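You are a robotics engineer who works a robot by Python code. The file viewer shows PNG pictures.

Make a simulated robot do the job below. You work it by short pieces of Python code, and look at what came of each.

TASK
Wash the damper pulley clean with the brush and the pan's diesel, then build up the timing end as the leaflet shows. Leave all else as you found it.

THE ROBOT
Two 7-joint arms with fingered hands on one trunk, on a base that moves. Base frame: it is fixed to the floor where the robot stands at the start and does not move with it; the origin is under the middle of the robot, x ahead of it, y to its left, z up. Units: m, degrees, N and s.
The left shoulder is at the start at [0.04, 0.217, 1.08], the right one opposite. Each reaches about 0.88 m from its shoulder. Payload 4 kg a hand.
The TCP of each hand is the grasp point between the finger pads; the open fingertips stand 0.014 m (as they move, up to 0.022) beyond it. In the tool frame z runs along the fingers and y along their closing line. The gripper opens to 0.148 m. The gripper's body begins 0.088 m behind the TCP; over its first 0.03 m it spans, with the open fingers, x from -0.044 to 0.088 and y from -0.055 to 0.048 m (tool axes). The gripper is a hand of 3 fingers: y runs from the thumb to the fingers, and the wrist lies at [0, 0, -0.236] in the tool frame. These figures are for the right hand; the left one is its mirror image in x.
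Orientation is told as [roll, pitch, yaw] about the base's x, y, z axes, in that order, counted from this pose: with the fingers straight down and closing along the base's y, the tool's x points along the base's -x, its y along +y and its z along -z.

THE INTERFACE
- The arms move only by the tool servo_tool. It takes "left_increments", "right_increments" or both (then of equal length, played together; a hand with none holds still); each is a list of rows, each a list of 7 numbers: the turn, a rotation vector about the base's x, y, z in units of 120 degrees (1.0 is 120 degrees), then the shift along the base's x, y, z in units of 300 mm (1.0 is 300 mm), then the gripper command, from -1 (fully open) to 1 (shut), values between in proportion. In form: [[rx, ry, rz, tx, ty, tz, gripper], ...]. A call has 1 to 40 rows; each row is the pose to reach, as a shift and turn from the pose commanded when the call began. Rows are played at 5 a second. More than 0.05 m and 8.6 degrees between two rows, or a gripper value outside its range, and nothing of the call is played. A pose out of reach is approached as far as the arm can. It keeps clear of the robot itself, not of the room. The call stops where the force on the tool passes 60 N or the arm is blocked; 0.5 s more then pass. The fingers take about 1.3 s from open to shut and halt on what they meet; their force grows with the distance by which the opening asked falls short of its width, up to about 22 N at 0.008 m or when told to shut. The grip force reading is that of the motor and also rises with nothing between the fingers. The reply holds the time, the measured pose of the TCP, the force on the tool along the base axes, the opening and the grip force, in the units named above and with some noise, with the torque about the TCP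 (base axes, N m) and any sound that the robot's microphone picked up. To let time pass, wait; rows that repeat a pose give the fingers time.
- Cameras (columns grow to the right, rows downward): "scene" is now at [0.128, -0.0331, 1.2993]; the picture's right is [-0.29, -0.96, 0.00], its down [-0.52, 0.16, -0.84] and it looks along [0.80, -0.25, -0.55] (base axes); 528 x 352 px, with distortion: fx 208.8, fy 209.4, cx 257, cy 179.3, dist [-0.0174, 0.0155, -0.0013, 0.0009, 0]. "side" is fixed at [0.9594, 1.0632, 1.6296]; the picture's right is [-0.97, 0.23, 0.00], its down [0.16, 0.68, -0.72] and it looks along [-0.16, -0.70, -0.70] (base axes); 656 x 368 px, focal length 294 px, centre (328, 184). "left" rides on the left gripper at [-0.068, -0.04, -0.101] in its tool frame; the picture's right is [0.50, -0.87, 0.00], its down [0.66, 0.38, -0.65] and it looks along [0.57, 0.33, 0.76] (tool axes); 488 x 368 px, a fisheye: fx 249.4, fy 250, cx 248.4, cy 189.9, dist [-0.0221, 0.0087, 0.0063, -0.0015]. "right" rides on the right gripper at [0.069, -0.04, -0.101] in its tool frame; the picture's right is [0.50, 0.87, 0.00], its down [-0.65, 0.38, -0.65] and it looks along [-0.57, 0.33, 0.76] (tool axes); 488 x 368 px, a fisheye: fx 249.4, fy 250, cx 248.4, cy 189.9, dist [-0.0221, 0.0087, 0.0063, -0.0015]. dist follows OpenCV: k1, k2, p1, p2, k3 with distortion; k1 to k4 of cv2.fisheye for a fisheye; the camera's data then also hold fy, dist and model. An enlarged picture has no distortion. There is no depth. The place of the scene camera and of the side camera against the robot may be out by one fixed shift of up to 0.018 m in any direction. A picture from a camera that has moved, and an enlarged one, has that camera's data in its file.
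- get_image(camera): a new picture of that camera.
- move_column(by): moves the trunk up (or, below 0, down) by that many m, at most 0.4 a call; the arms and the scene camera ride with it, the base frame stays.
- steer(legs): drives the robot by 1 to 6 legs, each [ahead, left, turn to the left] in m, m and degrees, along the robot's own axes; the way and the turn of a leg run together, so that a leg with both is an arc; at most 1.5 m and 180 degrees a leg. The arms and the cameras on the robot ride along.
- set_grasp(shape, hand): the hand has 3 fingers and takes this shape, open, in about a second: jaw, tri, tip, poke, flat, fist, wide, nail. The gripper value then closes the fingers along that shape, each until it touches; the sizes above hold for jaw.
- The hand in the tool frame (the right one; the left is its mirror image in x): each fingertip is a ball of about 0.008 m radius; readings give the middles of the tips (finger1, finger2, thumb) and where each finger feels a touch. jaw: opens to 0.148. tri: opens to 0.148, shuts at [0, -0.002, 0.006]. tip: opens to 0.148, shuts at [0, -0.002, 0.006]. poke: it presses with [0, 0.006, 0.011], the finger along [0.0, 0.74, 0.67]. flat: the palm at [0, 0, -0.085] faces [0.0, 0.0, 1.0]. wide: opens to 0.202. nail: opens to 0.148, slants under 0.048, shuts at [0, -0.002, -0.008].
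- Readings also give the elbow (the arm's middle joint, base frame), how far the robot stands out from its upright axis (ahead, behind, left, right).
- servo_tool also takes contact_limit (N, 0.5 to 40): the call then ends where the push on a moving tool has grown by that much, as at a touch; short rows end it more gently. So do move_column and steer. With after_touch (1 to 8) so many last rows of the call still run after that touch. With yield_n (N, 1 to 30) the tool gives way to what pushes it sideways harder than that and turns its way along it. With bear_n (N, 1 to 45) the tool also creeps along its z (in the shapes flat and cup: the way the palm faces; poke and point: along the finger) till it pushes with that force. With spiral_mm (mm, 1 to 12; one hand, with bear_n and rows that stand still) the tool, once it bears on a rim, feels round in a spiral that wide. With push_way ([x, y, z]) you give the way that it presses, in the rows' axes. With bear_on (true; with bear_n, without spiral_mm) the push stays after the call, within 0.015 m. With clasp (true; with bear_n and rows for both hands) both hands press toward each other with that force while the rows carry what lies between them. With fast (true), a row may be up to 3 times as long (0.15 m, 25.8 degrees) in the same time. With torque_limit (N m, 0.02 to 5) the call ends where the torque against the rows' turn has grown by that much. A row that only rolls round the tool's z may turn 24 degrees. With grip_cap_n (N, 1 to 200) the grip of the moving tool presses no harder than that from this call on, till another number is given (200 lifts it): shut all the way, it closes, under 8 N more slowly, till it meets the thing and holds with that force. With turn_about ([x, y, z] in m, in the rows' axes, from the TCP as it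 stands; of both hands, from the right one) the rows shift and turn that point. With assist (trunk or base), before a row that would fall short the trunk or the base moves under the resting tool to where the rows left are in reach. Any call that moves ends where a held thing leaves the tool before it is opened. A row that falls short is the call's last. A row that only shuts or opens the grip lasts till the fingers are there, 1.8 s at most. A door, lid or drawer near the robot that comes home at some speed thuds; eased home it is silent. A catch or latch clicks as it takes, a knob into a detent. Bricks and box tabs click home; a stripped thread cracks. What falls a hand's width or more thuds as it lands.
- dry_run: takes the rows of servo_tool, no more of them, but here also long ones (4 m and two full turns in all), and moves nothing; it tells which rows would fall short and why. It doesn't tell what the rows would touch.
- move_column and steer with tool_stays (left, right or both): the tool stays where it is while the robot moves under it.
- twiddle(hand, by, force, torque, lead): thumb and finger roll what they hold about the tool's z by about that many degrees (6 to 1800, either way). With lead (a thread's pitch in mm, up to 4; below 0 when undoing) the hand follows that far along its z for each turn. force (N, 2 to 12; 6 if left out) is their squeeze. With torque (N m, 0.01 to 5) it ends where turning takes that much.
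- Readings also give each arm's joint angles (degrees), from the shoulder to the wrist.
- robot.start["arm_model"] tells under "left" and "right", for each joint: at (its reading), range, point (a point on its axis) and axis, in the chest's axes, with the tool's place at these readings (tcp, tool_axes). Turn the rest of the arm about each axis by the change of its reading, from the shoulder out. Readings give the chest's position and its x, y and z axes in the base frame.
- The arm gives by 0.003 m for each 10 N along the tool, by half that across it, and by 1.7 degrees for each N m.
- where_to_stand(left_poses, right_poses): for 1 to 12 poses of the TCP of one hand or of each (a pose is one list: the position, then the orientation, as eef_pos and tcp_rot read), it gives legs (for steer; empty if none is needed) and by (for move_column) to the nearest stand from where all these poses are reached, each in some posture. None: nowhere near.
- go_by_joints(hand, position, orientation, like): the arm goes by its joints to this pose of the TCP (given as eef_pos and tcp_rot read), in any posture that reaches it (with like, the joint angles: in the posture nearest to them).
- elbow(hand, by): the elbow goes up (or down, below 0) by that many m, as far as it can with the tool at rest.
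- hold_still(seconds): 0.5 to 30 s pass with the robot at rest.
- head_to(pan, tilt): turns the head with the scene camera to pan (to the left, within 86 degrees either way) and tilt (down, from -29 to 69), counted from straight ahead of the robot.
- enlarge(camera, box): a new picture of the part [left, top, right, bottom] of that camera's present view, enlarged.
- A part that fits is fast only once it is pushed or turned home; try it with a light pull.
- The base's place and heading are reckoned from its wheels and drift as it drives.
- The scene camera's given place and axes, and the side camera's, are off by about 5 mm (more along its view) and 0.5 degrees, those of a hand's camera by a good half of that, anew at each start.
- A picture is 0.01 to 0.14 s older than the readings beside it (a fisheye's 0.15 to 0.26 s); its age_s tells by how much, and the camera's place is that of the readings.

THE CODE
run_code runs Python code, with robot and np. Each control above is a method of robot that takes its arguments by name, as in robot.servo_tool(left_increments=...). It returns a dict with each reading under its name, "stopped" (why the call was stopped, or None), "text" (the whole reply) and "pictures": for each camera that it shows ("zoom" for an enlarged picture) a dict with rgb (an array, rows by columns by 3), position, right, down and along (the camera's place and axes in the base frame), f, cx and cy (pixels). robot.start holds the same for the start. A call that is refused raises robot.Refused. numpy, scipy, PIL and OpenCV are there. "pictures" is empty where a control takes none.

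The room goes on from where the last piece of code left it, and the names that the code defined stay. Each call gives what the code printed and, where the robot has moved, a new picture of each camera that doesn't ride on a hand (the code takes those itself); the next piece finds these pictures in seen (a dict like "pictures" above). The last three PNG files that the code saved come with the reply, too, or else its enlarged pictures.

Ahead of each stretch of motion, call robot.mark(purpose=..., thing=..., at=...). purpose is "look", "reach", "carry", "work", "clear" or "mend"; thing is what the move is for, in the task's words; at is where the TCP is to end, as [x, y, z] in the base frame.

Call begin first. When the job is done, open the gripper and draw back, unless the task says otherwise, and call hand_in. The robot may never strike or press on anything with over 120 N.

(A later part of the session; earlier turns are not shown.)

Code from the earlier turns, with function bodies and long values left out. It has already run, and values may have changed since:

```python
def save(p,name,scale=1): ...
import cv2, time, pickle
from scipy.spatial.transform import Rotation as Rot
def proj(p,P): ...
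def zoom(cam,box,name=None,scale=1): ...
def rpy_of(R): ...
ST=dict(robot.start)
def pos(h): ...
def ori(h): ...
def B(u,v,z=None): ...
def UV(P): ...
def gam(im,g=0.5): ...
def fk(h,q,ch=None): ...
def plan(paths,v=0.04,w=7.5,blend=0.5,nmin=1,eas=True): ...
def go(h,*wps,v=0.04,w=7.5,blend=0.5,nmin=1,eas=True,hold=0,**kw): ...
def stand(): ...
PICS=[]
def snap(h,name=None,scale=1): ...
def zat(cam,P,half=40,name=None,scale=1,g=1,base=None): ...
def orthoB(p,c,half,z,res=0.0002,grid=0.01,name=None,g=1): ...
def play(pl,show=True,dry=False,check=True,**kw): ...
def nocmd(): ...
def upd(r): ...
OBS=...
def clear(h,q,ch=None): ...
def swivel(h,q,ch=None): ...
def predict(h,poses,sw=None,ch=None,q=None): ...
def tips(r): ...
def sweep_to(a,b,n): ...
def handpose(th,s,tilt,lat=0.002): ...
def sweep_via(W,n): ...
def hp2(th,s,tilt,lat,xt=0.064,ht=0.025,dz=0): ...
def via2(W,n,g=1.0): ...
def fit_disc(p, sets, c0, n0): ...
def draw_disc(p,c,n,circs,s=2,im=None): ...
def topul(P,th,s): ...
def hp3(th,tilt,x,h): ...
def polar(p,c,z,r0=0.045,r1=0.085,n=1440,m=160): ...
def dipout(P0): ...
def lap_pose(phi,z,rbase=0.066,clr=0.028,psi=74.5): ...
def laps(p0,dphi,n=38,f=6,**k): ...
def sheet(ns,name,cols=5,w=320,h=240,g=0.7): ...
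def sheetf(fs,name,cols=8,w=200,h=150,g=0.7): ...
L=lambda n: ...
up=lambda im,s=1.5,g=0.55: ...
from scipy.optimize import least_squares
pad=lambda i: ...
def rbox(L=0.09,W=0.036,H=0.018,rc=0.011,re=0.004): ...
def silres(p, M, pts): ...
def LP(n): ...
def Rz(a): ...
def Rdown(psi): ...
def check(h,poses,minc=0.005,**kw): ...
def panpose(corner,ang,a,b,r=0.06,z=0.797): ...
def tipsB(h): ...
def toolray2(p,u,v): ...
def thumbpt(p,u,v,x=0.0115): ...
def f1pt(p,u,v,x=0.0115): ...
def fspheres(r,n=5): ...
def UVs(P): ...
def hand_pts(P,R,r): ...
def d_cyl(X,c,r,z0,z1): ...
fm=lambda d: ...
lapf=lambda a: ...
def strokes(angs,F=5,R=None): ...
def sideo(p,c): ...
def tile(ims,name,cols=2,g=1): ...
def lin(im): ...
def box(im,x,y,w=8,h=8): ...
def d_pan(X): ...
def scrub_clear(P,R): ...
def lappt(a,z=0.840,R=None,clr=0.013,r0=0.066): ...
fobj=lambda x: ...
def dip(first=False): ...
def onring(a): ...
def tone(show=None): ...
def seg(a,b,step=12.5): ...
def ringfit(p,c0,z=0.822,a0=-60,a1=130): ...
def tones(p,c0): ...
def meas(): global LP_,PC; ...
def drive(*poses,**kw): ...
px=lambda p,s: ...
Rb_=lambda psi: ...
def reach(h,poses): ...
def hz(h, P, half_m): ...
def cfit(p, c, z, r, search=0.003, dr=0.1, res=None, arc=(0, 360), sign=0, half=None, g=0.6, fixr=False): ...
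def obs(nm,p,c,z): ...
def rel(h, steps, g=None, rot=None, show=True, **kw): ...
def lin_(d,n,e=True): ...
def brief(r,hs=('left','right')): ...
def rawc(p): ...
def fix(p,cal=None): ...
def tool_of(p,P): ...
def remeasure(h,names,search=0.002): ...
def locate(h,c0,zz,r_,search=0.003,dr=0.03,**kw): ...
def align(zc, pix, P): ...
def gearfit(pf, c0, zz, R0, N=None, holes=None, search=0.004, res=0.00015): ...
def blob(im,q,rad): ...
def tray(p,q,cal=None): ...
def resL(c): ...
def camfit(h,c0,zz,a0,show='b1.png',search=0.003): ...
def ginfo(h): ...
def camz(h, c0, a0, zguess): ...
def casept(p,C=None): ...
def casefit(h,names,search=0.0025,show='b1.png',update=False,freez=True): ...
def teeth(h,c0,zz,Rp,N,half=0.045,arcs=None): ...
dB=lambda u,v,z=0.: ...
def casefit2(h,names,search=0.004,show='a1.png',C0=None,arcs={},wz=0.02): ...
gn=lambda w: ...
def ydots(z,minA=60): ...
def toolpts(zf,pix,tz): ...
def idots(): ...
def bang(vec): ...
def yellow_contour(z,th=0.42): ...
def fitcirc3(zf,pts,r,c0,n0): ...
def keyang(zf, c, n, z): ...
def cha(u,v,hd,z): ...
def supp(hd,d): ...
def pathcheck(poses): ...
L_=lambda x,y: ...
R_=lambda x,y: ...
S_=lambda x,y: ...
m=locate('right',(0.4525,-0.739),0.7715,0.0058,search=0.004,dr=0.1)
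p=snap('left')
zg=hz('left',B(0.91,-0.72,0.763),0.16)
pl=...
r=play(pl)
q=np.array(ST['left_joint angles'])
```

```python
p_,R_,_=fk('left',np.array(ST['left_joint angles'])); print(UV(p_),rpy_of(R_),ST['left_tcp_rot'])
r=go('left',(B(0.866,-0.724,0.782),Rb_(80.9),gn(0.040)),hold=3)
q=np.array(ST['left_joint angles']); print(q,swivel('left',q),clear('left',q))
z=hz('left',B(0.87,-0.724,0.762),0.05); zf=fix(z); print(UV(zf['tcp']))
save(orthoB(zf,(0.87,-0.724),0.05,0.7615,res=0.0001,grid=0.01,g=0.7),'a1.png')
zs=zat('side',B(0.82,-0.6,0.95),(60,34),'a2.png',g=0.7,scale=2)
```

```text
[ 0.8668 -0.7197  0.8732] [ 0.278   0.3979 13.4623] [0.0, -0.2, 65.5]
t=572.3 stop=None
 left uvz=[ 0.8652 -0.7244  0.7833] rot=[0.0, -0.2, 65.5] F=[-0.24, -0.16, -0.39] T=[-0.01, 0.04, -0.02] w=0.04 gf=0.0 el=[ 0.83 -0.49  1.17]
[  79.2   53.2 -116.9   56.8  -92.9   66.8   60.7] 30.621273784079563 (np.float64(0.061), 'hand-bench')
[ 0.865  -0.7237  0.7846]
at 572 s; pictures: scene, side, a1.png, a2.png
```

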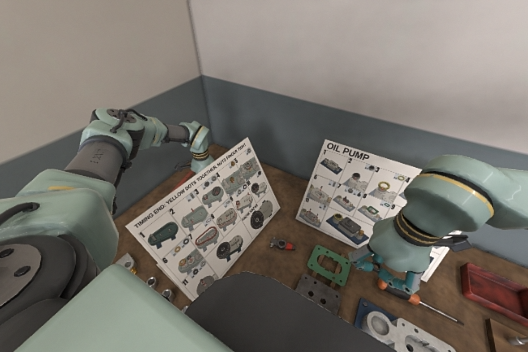

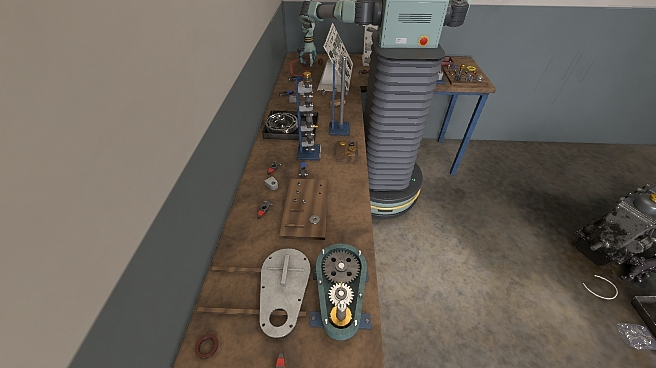

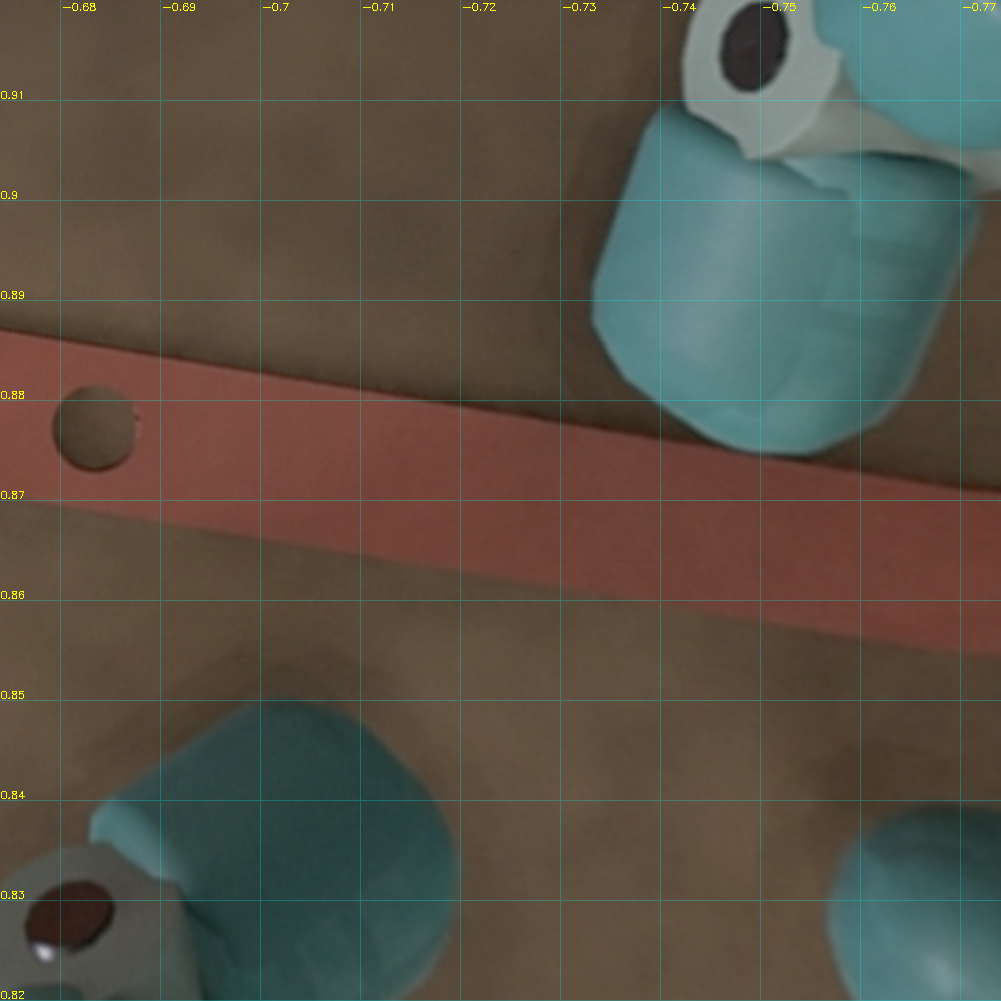

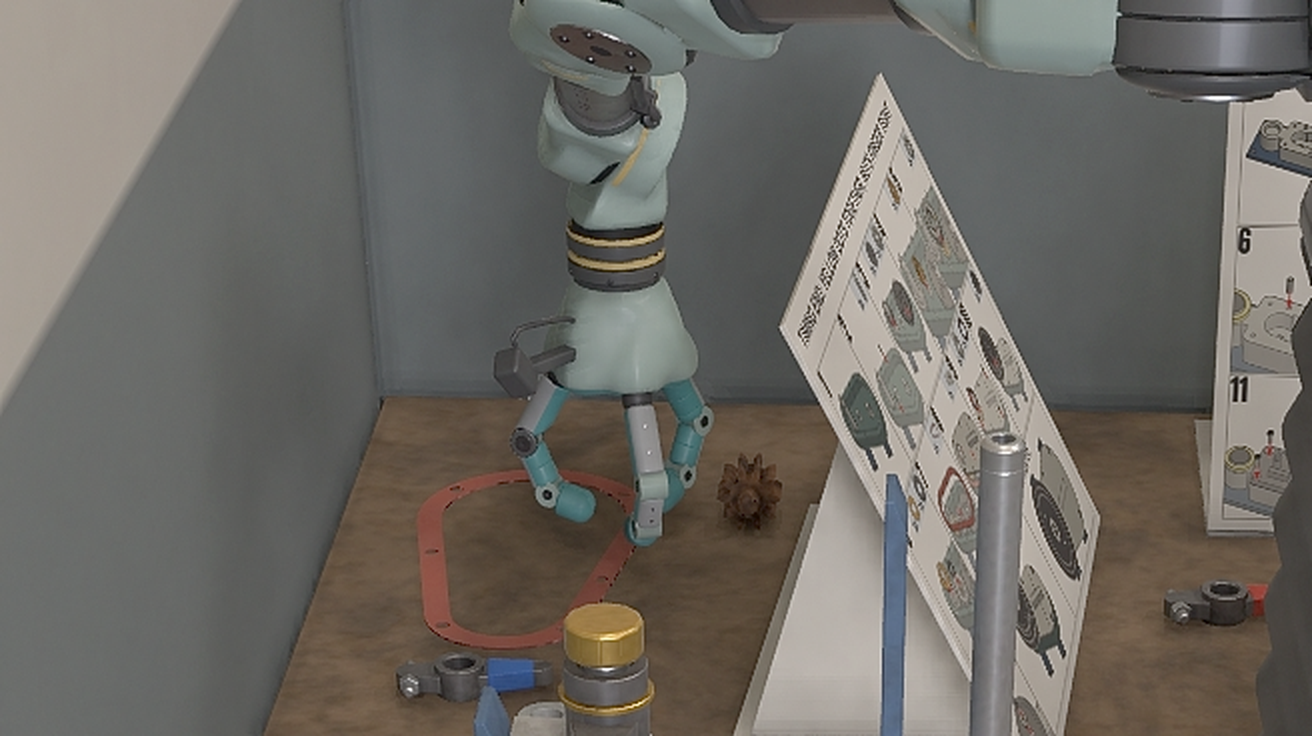

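```python
ch0=cha(0.2266,0.7875,-0.8,1.227); print(rpy_of(fk('left',np.array([95.8,40.3,-72.7,129.5,-119.8,129.9,65.7]),ch0)[1]),rpy_of(fk('right',np.array(ST['right_joint angles']))[1]),ST['right_tcp_rot'],ST['left_joint angles'],ST["left joints allow a turn about the tool's z of"])
r=rel('left',lin_(dB(0.0008,0,-0.018),4),g=gn(0.038),show=False)
r=rel('left',lin_([0,0,-0.010],5,False),contact_limit=2.5)
r=rel('left',[[0,0,0]]*3,g=1.0,grip_cap_n=5,bear_n=3); ginfo('left')
save(gam(hz('left',pos('left'),0.035)['rgb'],0.7),'a1.png',2)
```

```text
[ 0.0411  0.15   42.4713] [ -0.1569   0.0746 -67.6502] [-0.3, 0.0, -15.7] [79.2, 53.2, -116.9, 56.8, -92.9, 66.8, 60.7] [230.0, -110.0]
t=575.5 stop=stopped in row 5 (left hand): the force on the tool changed by as much as w
 left uvz=[ 0.867  -0.7225  0.7598] rot=[0.1, -0.2, 65.5] F=[-0.9, -0.7, 0.8] T=[-0.02, 0.01, -0.01] w=0.0396 gf=0.1 el=[ 0.82 -0.49  1.15]
   touch=[None, [0.0207, 0.0104, -0.0005], None]
t=577.5 stop=None
 left uvz=[ 0.8675 -0.7225  0.7596] rot=[-0.1, -0.1, 65.5] F=[0.04, -0.57, 2.86] T=[-0.03, -0.05, 0.0] w=0.0174 gf=4.8 el=[ 0.82 -0.49  1.15]
   touch=[[-0.0078, 0.0014, -0.0018], [0.0086, 0.0021, -0.0008], [0.0009, -0.0151, -0.0008]]
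  tips [[-0.0116, 0.0084, -0.009], [0.0108, 0.0078, -0.0087], [0.0001, -0.0196, -0.0079]]
at 578 s; pictures: scene, side, a1.png
```

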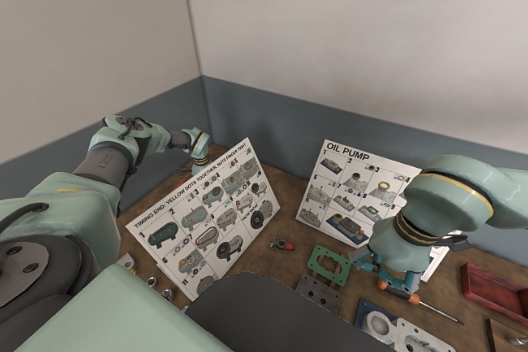

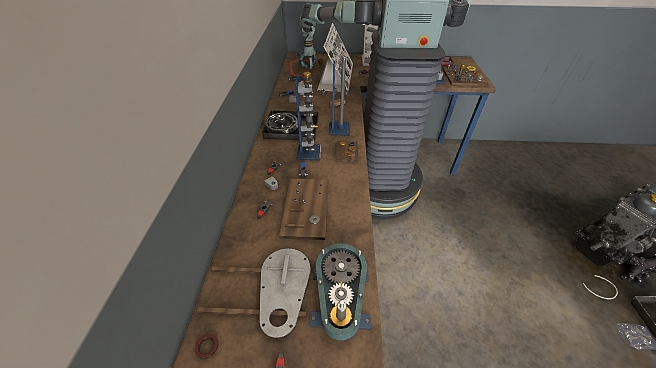

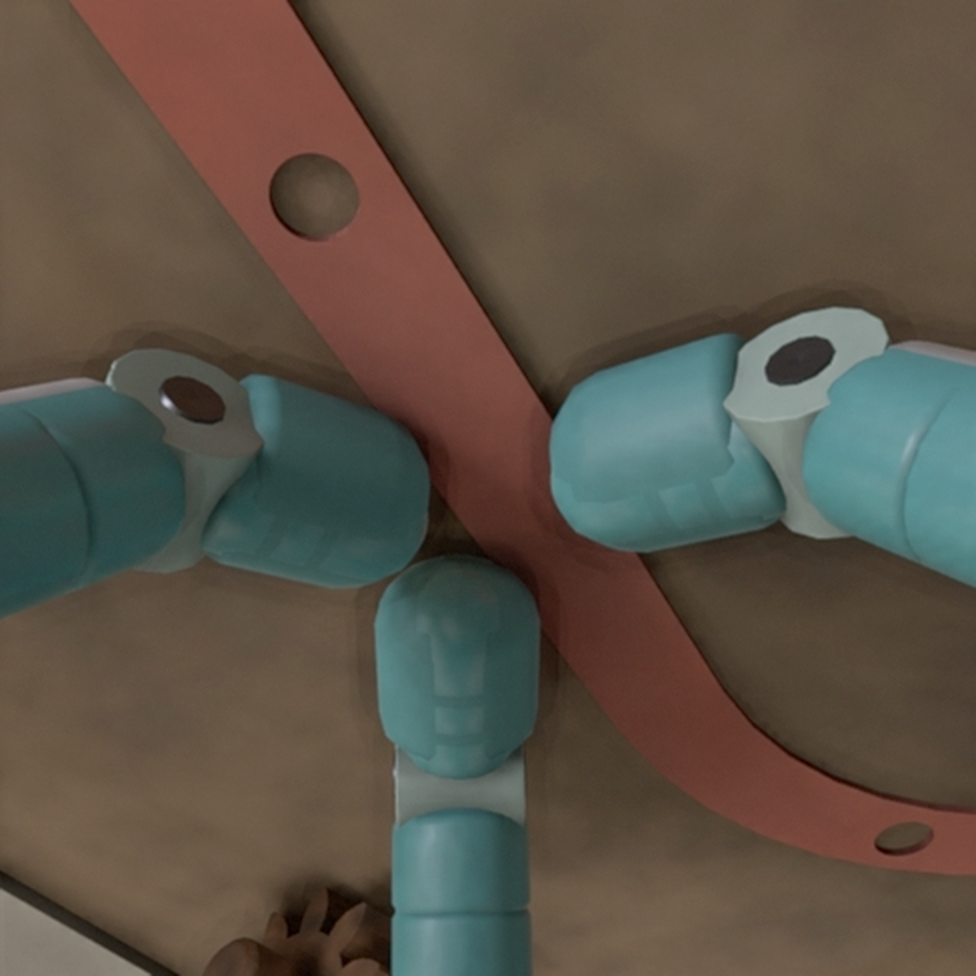

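```python
robot.mark(purpose='carry',thing='gasket',at=list(B(0.56,0.885,0.83)))
r=rel('left',[[0,0,0.001],[0,0,0.004],[0,0,0.010],[0,0,0.017],[0,0,0.024],[0,0,0.025],[0,0,0.025],[0,0,0.025]],g=1.0); ginfo('left'); print(r.get('heard'))
save(gam(snap('left')['rgb'],0.7),'a1.png',2)
zs=zat('side',B(0.9,-0.72,0.80),(30,17),'a2.png',g=0.7,scale=2)
```

```text
t=579.5 stop=None
 left uvz=[ 0.8655 -0.7218  0.7842] rot=[0.0, -0.2, 65.5] F=[-0.03, 0.16, 0.0] T=[0.04, 0.01, 0.0] w=0.0145 gf=5.3 el=[ 0.83 -0.48  1.17]
   touch=[None, [0.0082, 0.0011, -0.0036], [0.0029, -0.0135, -0.0002]]
  tips [[-0.0093, 0.0051, -0.0109], [0.0086, 0.0072, -0.0094], [-0.0001, -0.0182, -0.008]]
None
at 580 s; pictures: scene, side, a1.png, a2.png
```

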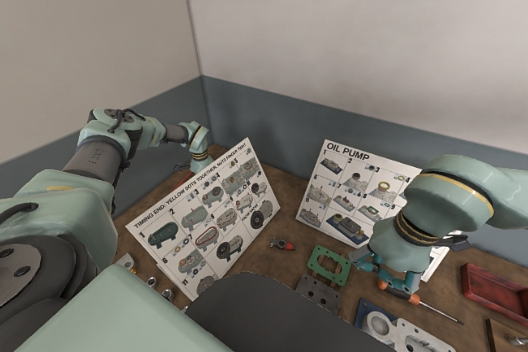

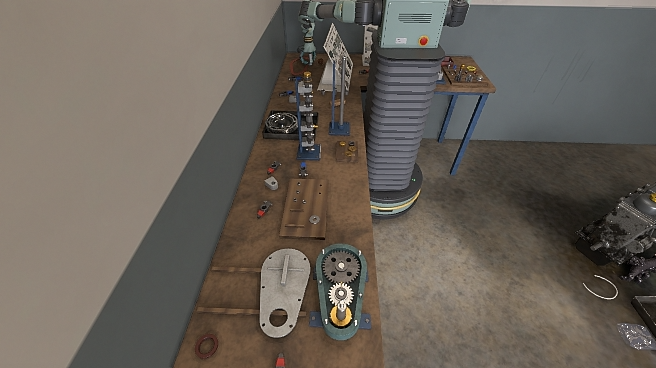

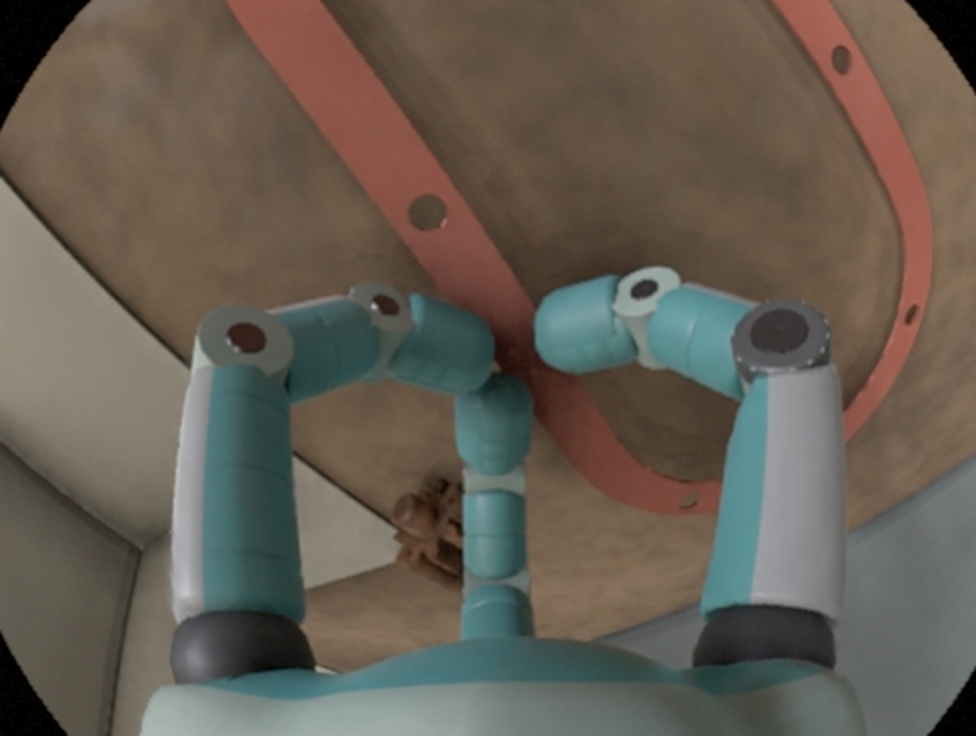

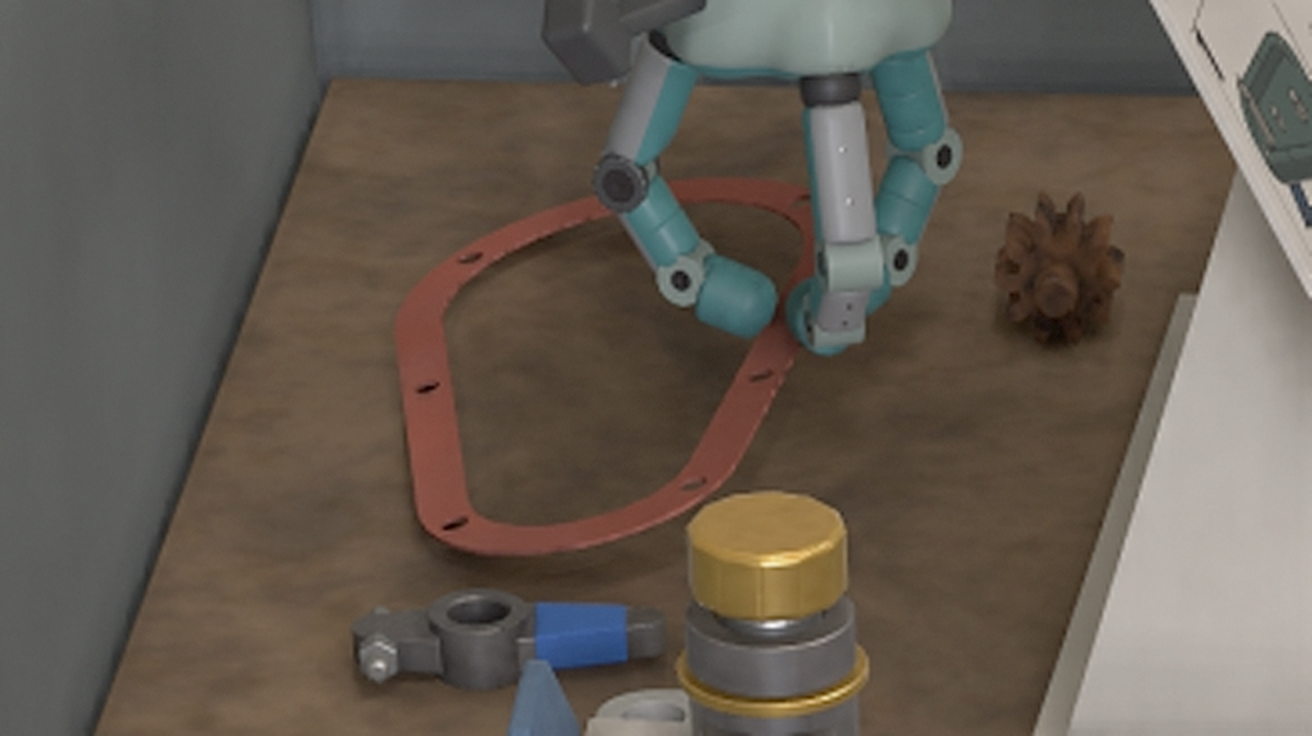

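```python
r=rel('left',np.zeros((4,3)),g=1.0,grip_cap_n=9); ginfo('left'); print(r.get('heard'))
save(gam(hz('left',pos('left'),0.025)['rgb'],0.6),'a1.png',2)
zs=zat('side',B(0.9,-0.72,0.80),(30,17),'a2.png',g=0.7,scale=2)
```

```text
t=580.4 stop=None
 left uvz=[ 0.8654 -0.7218  0.7841] rot=[0.0, -0.2, 65.5] F=[-0.07, 0.1, -0.23] T=[0.0, 0.0, 0.02] w=0.0094 gf=9.3 el=[ 0.83 -0.48  1.17]
   touch=[None, [0.0051, 0.0036, -0.0026], [0.0011, -0.0121, 0.0]]
  tips [[-0.0054, 0.0018, -0.014], [0.0074, 0.0094, -0.0086], [-0.0005, -0.0158, -0.0063]]
None
at 580 s; pictures: scene, side, a1.png, a2.png
```

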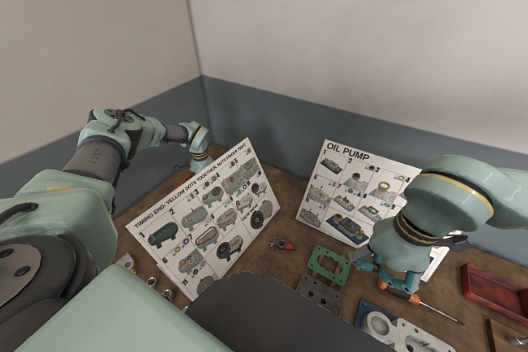

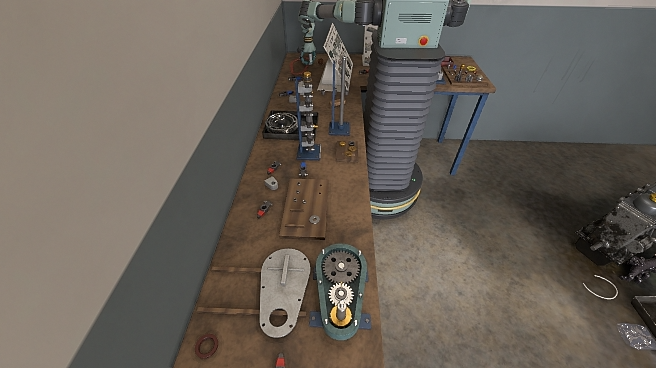

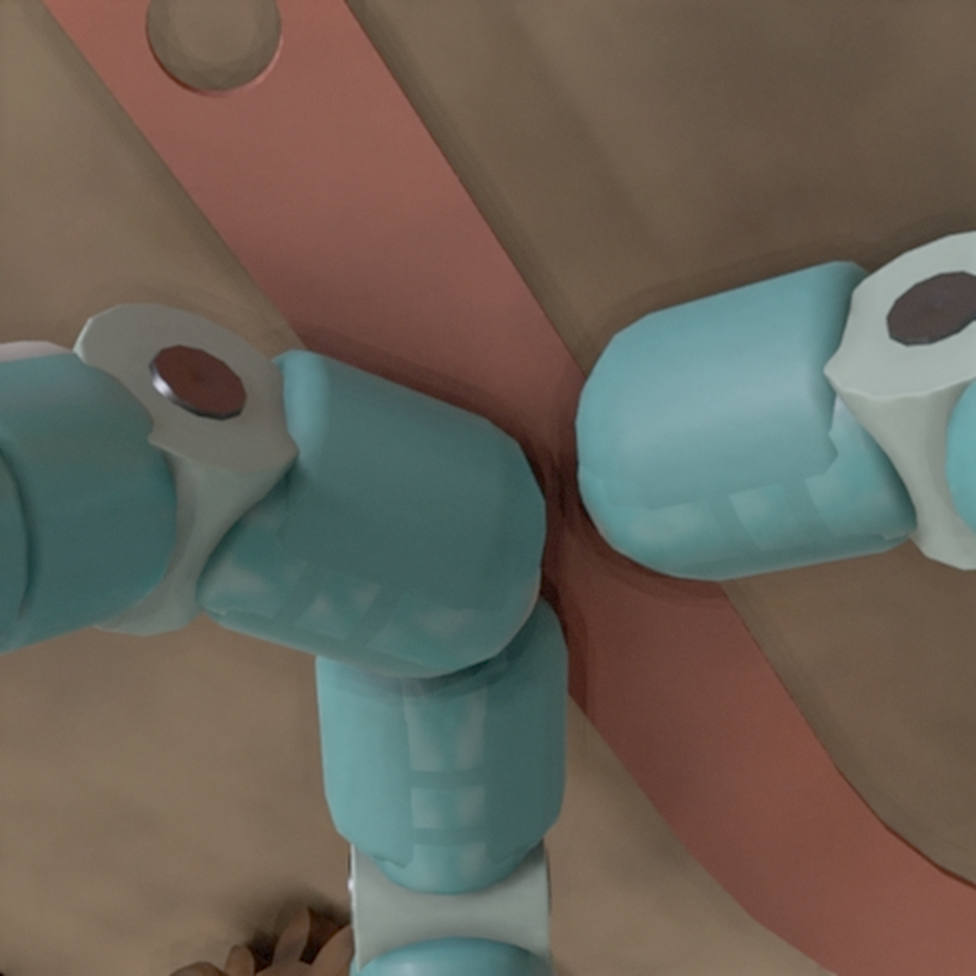

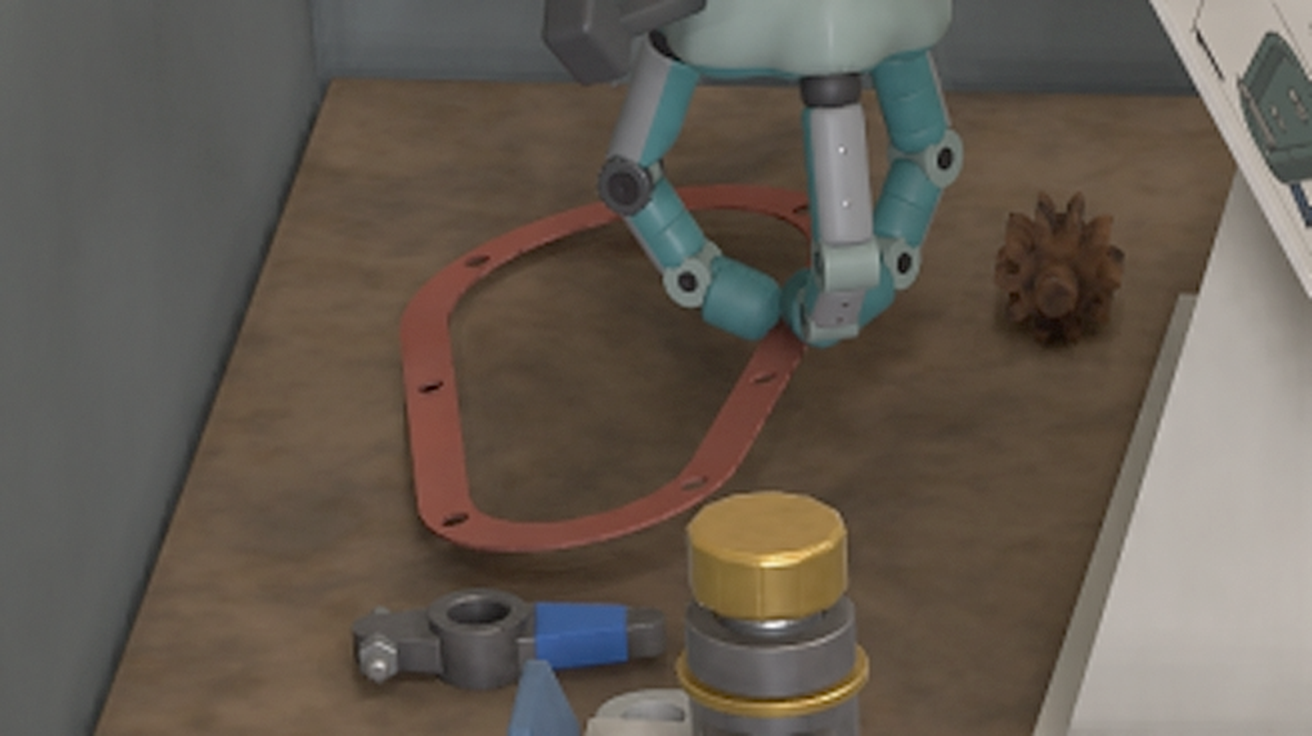

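```python
GH={'crB':(0.1682,-0.038),'crF':(0.1682,0.038),'camB':(-0.040,-0.0566),'camF':(-0.040,0.0566),'dowB':(0.0608,-0.0596),'dowF':(0.0948,0.0535)}
def hzpix(h,u,v,half=40):
    hx=int(half*488/368); u=min(max(u,hx),488-hx); v=min(max(v,half),368-half)
    z=zoom(h,[round(u-hx),round(v-half),round(u+hx),round(v+half)]); z['tcp']=pos(h); z['Rt']=ori(h); z['hand']=h; return z
p=snap('left'); save(gam(p['rgb'],0.7),'a1.png',3)
zs=zat('side',B(0.93,-0.72,0.78),(22,13),'a2.png',g=0.7,scale=2)
```

```text
at 580 s; pictures: a1.png, a2.png
```

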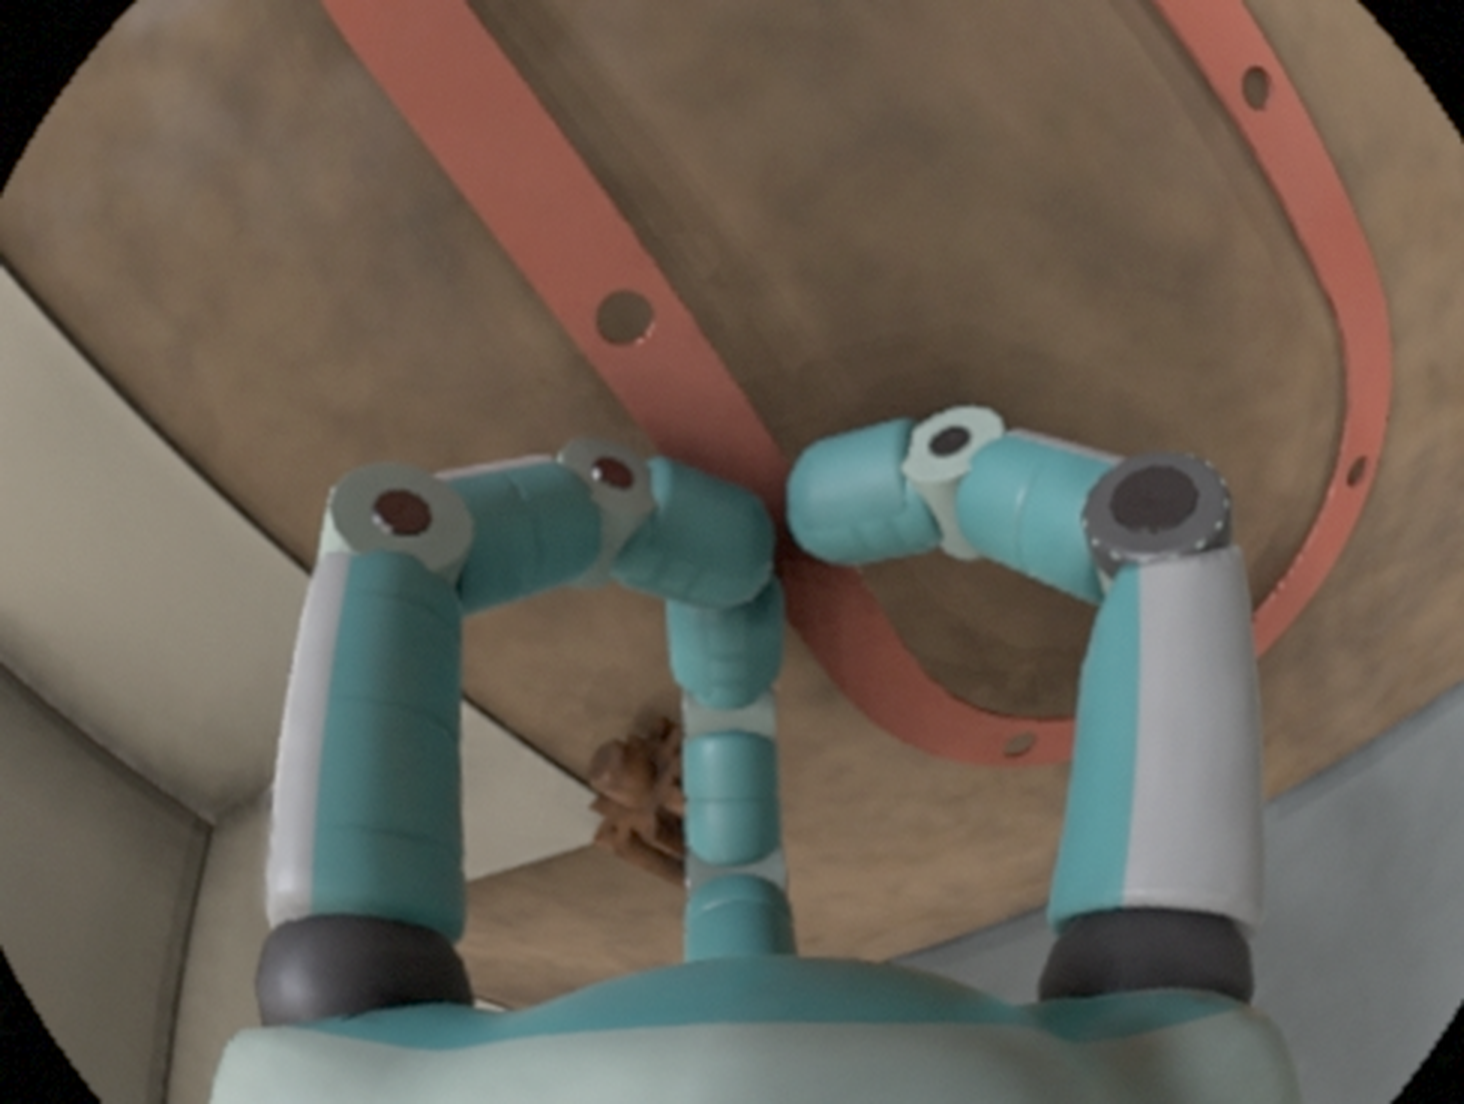

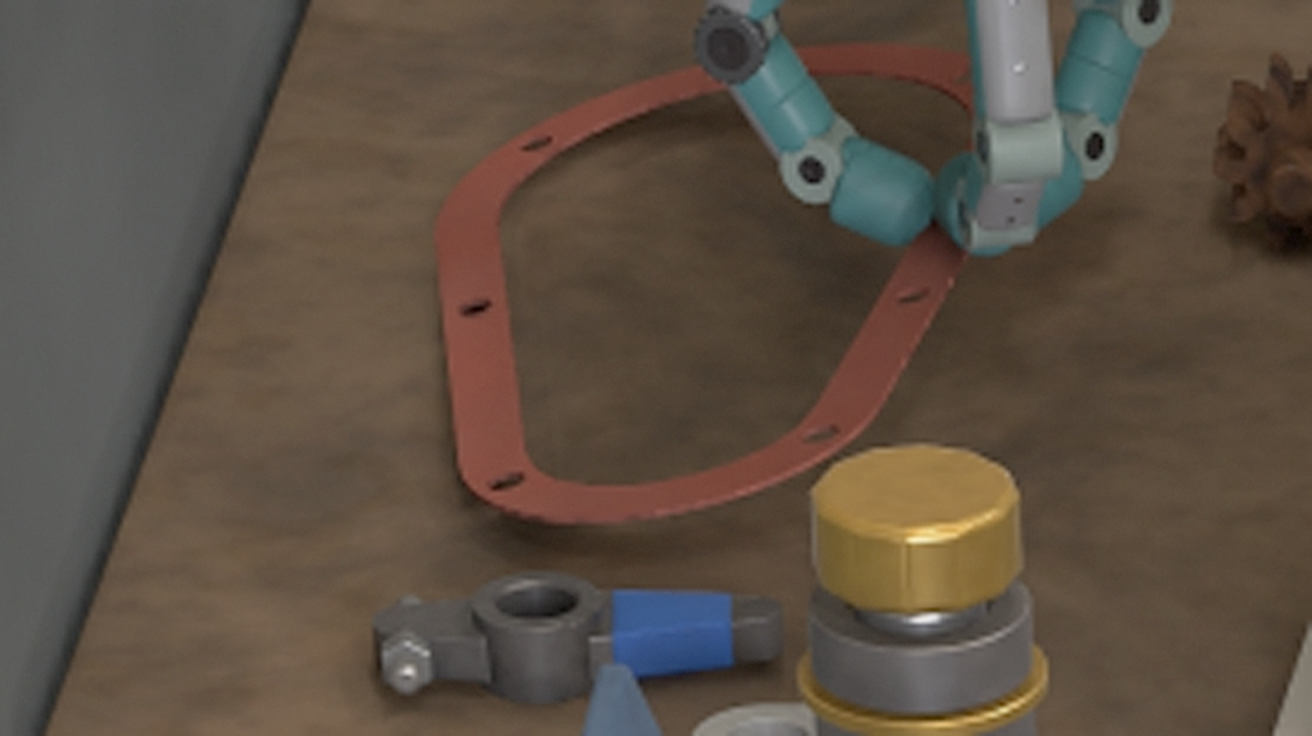

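```python
def gpt(x,p):
    # x: u,v,z of cam centre, rotvec (bench axes); p: (along, across-front)
    return B(*(x[:3]+Rot.from_rotvec(x[3:]).apply([-p[1],p[0],0])))
pf=fix(p); ob={'dowF':(625,317),'dowB':(1256,88),'camB':(1356,471),'camF':(1019,744)}
def res(x): return np.concatenate([np.array(proj(pf,gpt(x,GH[k])))-(np.array(q)+.5)/3+.5 for k,q in ob.items()])
s=least_squares(res,[0.932,-0.777,0.772,0,0.18,0],x_scale=[1e-3]*3+[1e-2]*3); x=s.x; print(x[:3].round(4),np.degrees(x[3:]).round(1),s.fun.round(2),UV(pf['tcp']))
for k in GH: print(k,UV(gpt(x,GH[k])))
print('far edge',UV(gpt(x,(0.0,-0.076))),UV(gpt(x,(0.147,-0.053))),'grip',UV(gpt(x,(0.054,0.06))))
```

```text
[ 0.9304 -0.7741  0.7753] [0.1 9.6 1.1] [ 0.2   0.1  -0.02 -0.3  -0.01  0.12 -0.22  0.06] [ 0.8661 -0.7216  0.7844]
crB [ 0.9647 -0.6052  0.7695]
crF [ 0.8898 -0.6066  0.7822]
camB [ 0.987  -0.813   0.7657]
camF [ 0.8754 -0.8151  0.7846]
dowB [ 0.988  -0.7121  0.7655]
dowF [ 0.8759 -0.6803  0.7845]
far edge [ 1.0053 -0.7726  0.7626] [ 0.9799 -0.6261  0.7669] grip [ 0.8702 -0.7212  0.7855]
at 580 s; pictures: none, as the robot has not moved
```

```python
def gfit(h,x0,names,show='a1.png',half=0.012):
    # fit the gasket's pose to its holes, seen by hand camera h
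    obs_=[];ovs=[]
    for k in names:
        P=gpt(x0,GH[k]); p=fix(snap(h)); PICS.pop(); u,v=proj(p,P)
        if not(8<u<480 and 8<v<360): print(k,'out of view'); continue
        z=hz(h,P,half); zf=fix(z); im=z['rgb'].astype(float)
        red=cv2.GaussianBlur(((im[...,0]-im[...,1])/(im[...,0]+10)).astype(np.float32),(0,0),1.5)
        mk=(red<0.5*(np.percentile(red,90)+0.22)).astype(np.uint8); n_,lab,st_,cen=cv2.connectedComponentsWithStats(mk); q0=np.array(proj(zf,P))
        cand=[i for i in range(1,n_) if st_[i,4]>60 and st_[i,0]>0 and st_[i,1]>0 and st_[i,0]+st_[i,2]<mk.shape[1] and st_[i,1]+st_[i,3]<mk.shape[0]]
        if not cand: print(k,'not found'); continue
        i=min(cand,key=lambda i:np.linalg.norm(cen[i]-q0)); obs_.append((k,zf,cen[i])); o=z['rgb'].copy(); cv2.circle(o,tuple(int(a) for a in cen[i]),3,(0,255,0),-1); ovs.append(cv2.resize(o,(244,244)))
    res=lambda x:np.concatenate([(np.array(proj(zf,gpt(x,GH[k])))-q)/zf['f']*250 for k,zf,q in obs_])
    s=least_squares(res,x0,x_scale=[1e-3]*3+[1e-2]*3); x=s.x
    if show: tile(ovs,show,6,g=0.7)
    print('gasket',x[:3].round(4),'rot',np.degrees(x[3:]).round(2),'res px',np.abs(s.fun).max().round(2),'tcp',UV(zf['tcp'])); return x
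r=rel('left',np.vstack([lin_([0,0,0.016],5),[[0,0,0.016]]*4]),g=1.0,grip_cap_n=6); ginfo('left'); print(r.get('heard'))
zs=zat('side',B(0.9,-0.72,0.80),(30,17),'a2.png',g=0.7,scale=2)
save(gam(snap('left')['rgb'],0.7),'a3.png',2)
x0=x.copy(); x0[2]+=0.012; xg=gfit('left',x0,['dowF','dowB','camB','camF'],half=0.02)
```

```text
t=582.3 stop=None
 left uvz=[ 0.867  -0.7227  0.801 ] rot=[0.0, -0.2, 65.5] F=[0.19, -0.22, 0.23] T=[0.05, 0.01, 0.05] w=0.0096 gf=6.0 el=[ 0.83 -0.48  1.18]
   touch=[None, [0.0056, 0.0027, -0.0028], [0.0011, -0.0119, 0.0]]
  tips [[-0.0058, 0.003, -0.0121], [0.0074, 0.0094, -0.0086], [0.0007, -0.017, -0.0069]]
None
gasket [ 0.9303 -0.7736  0.7925] rot [0.37 9.42 1.14] res px 0.35 tcp [ 0.8658 -0.721   0.8022]
at 582 s; pictures: scene, side, a2.png, a3.png, a1.png
```

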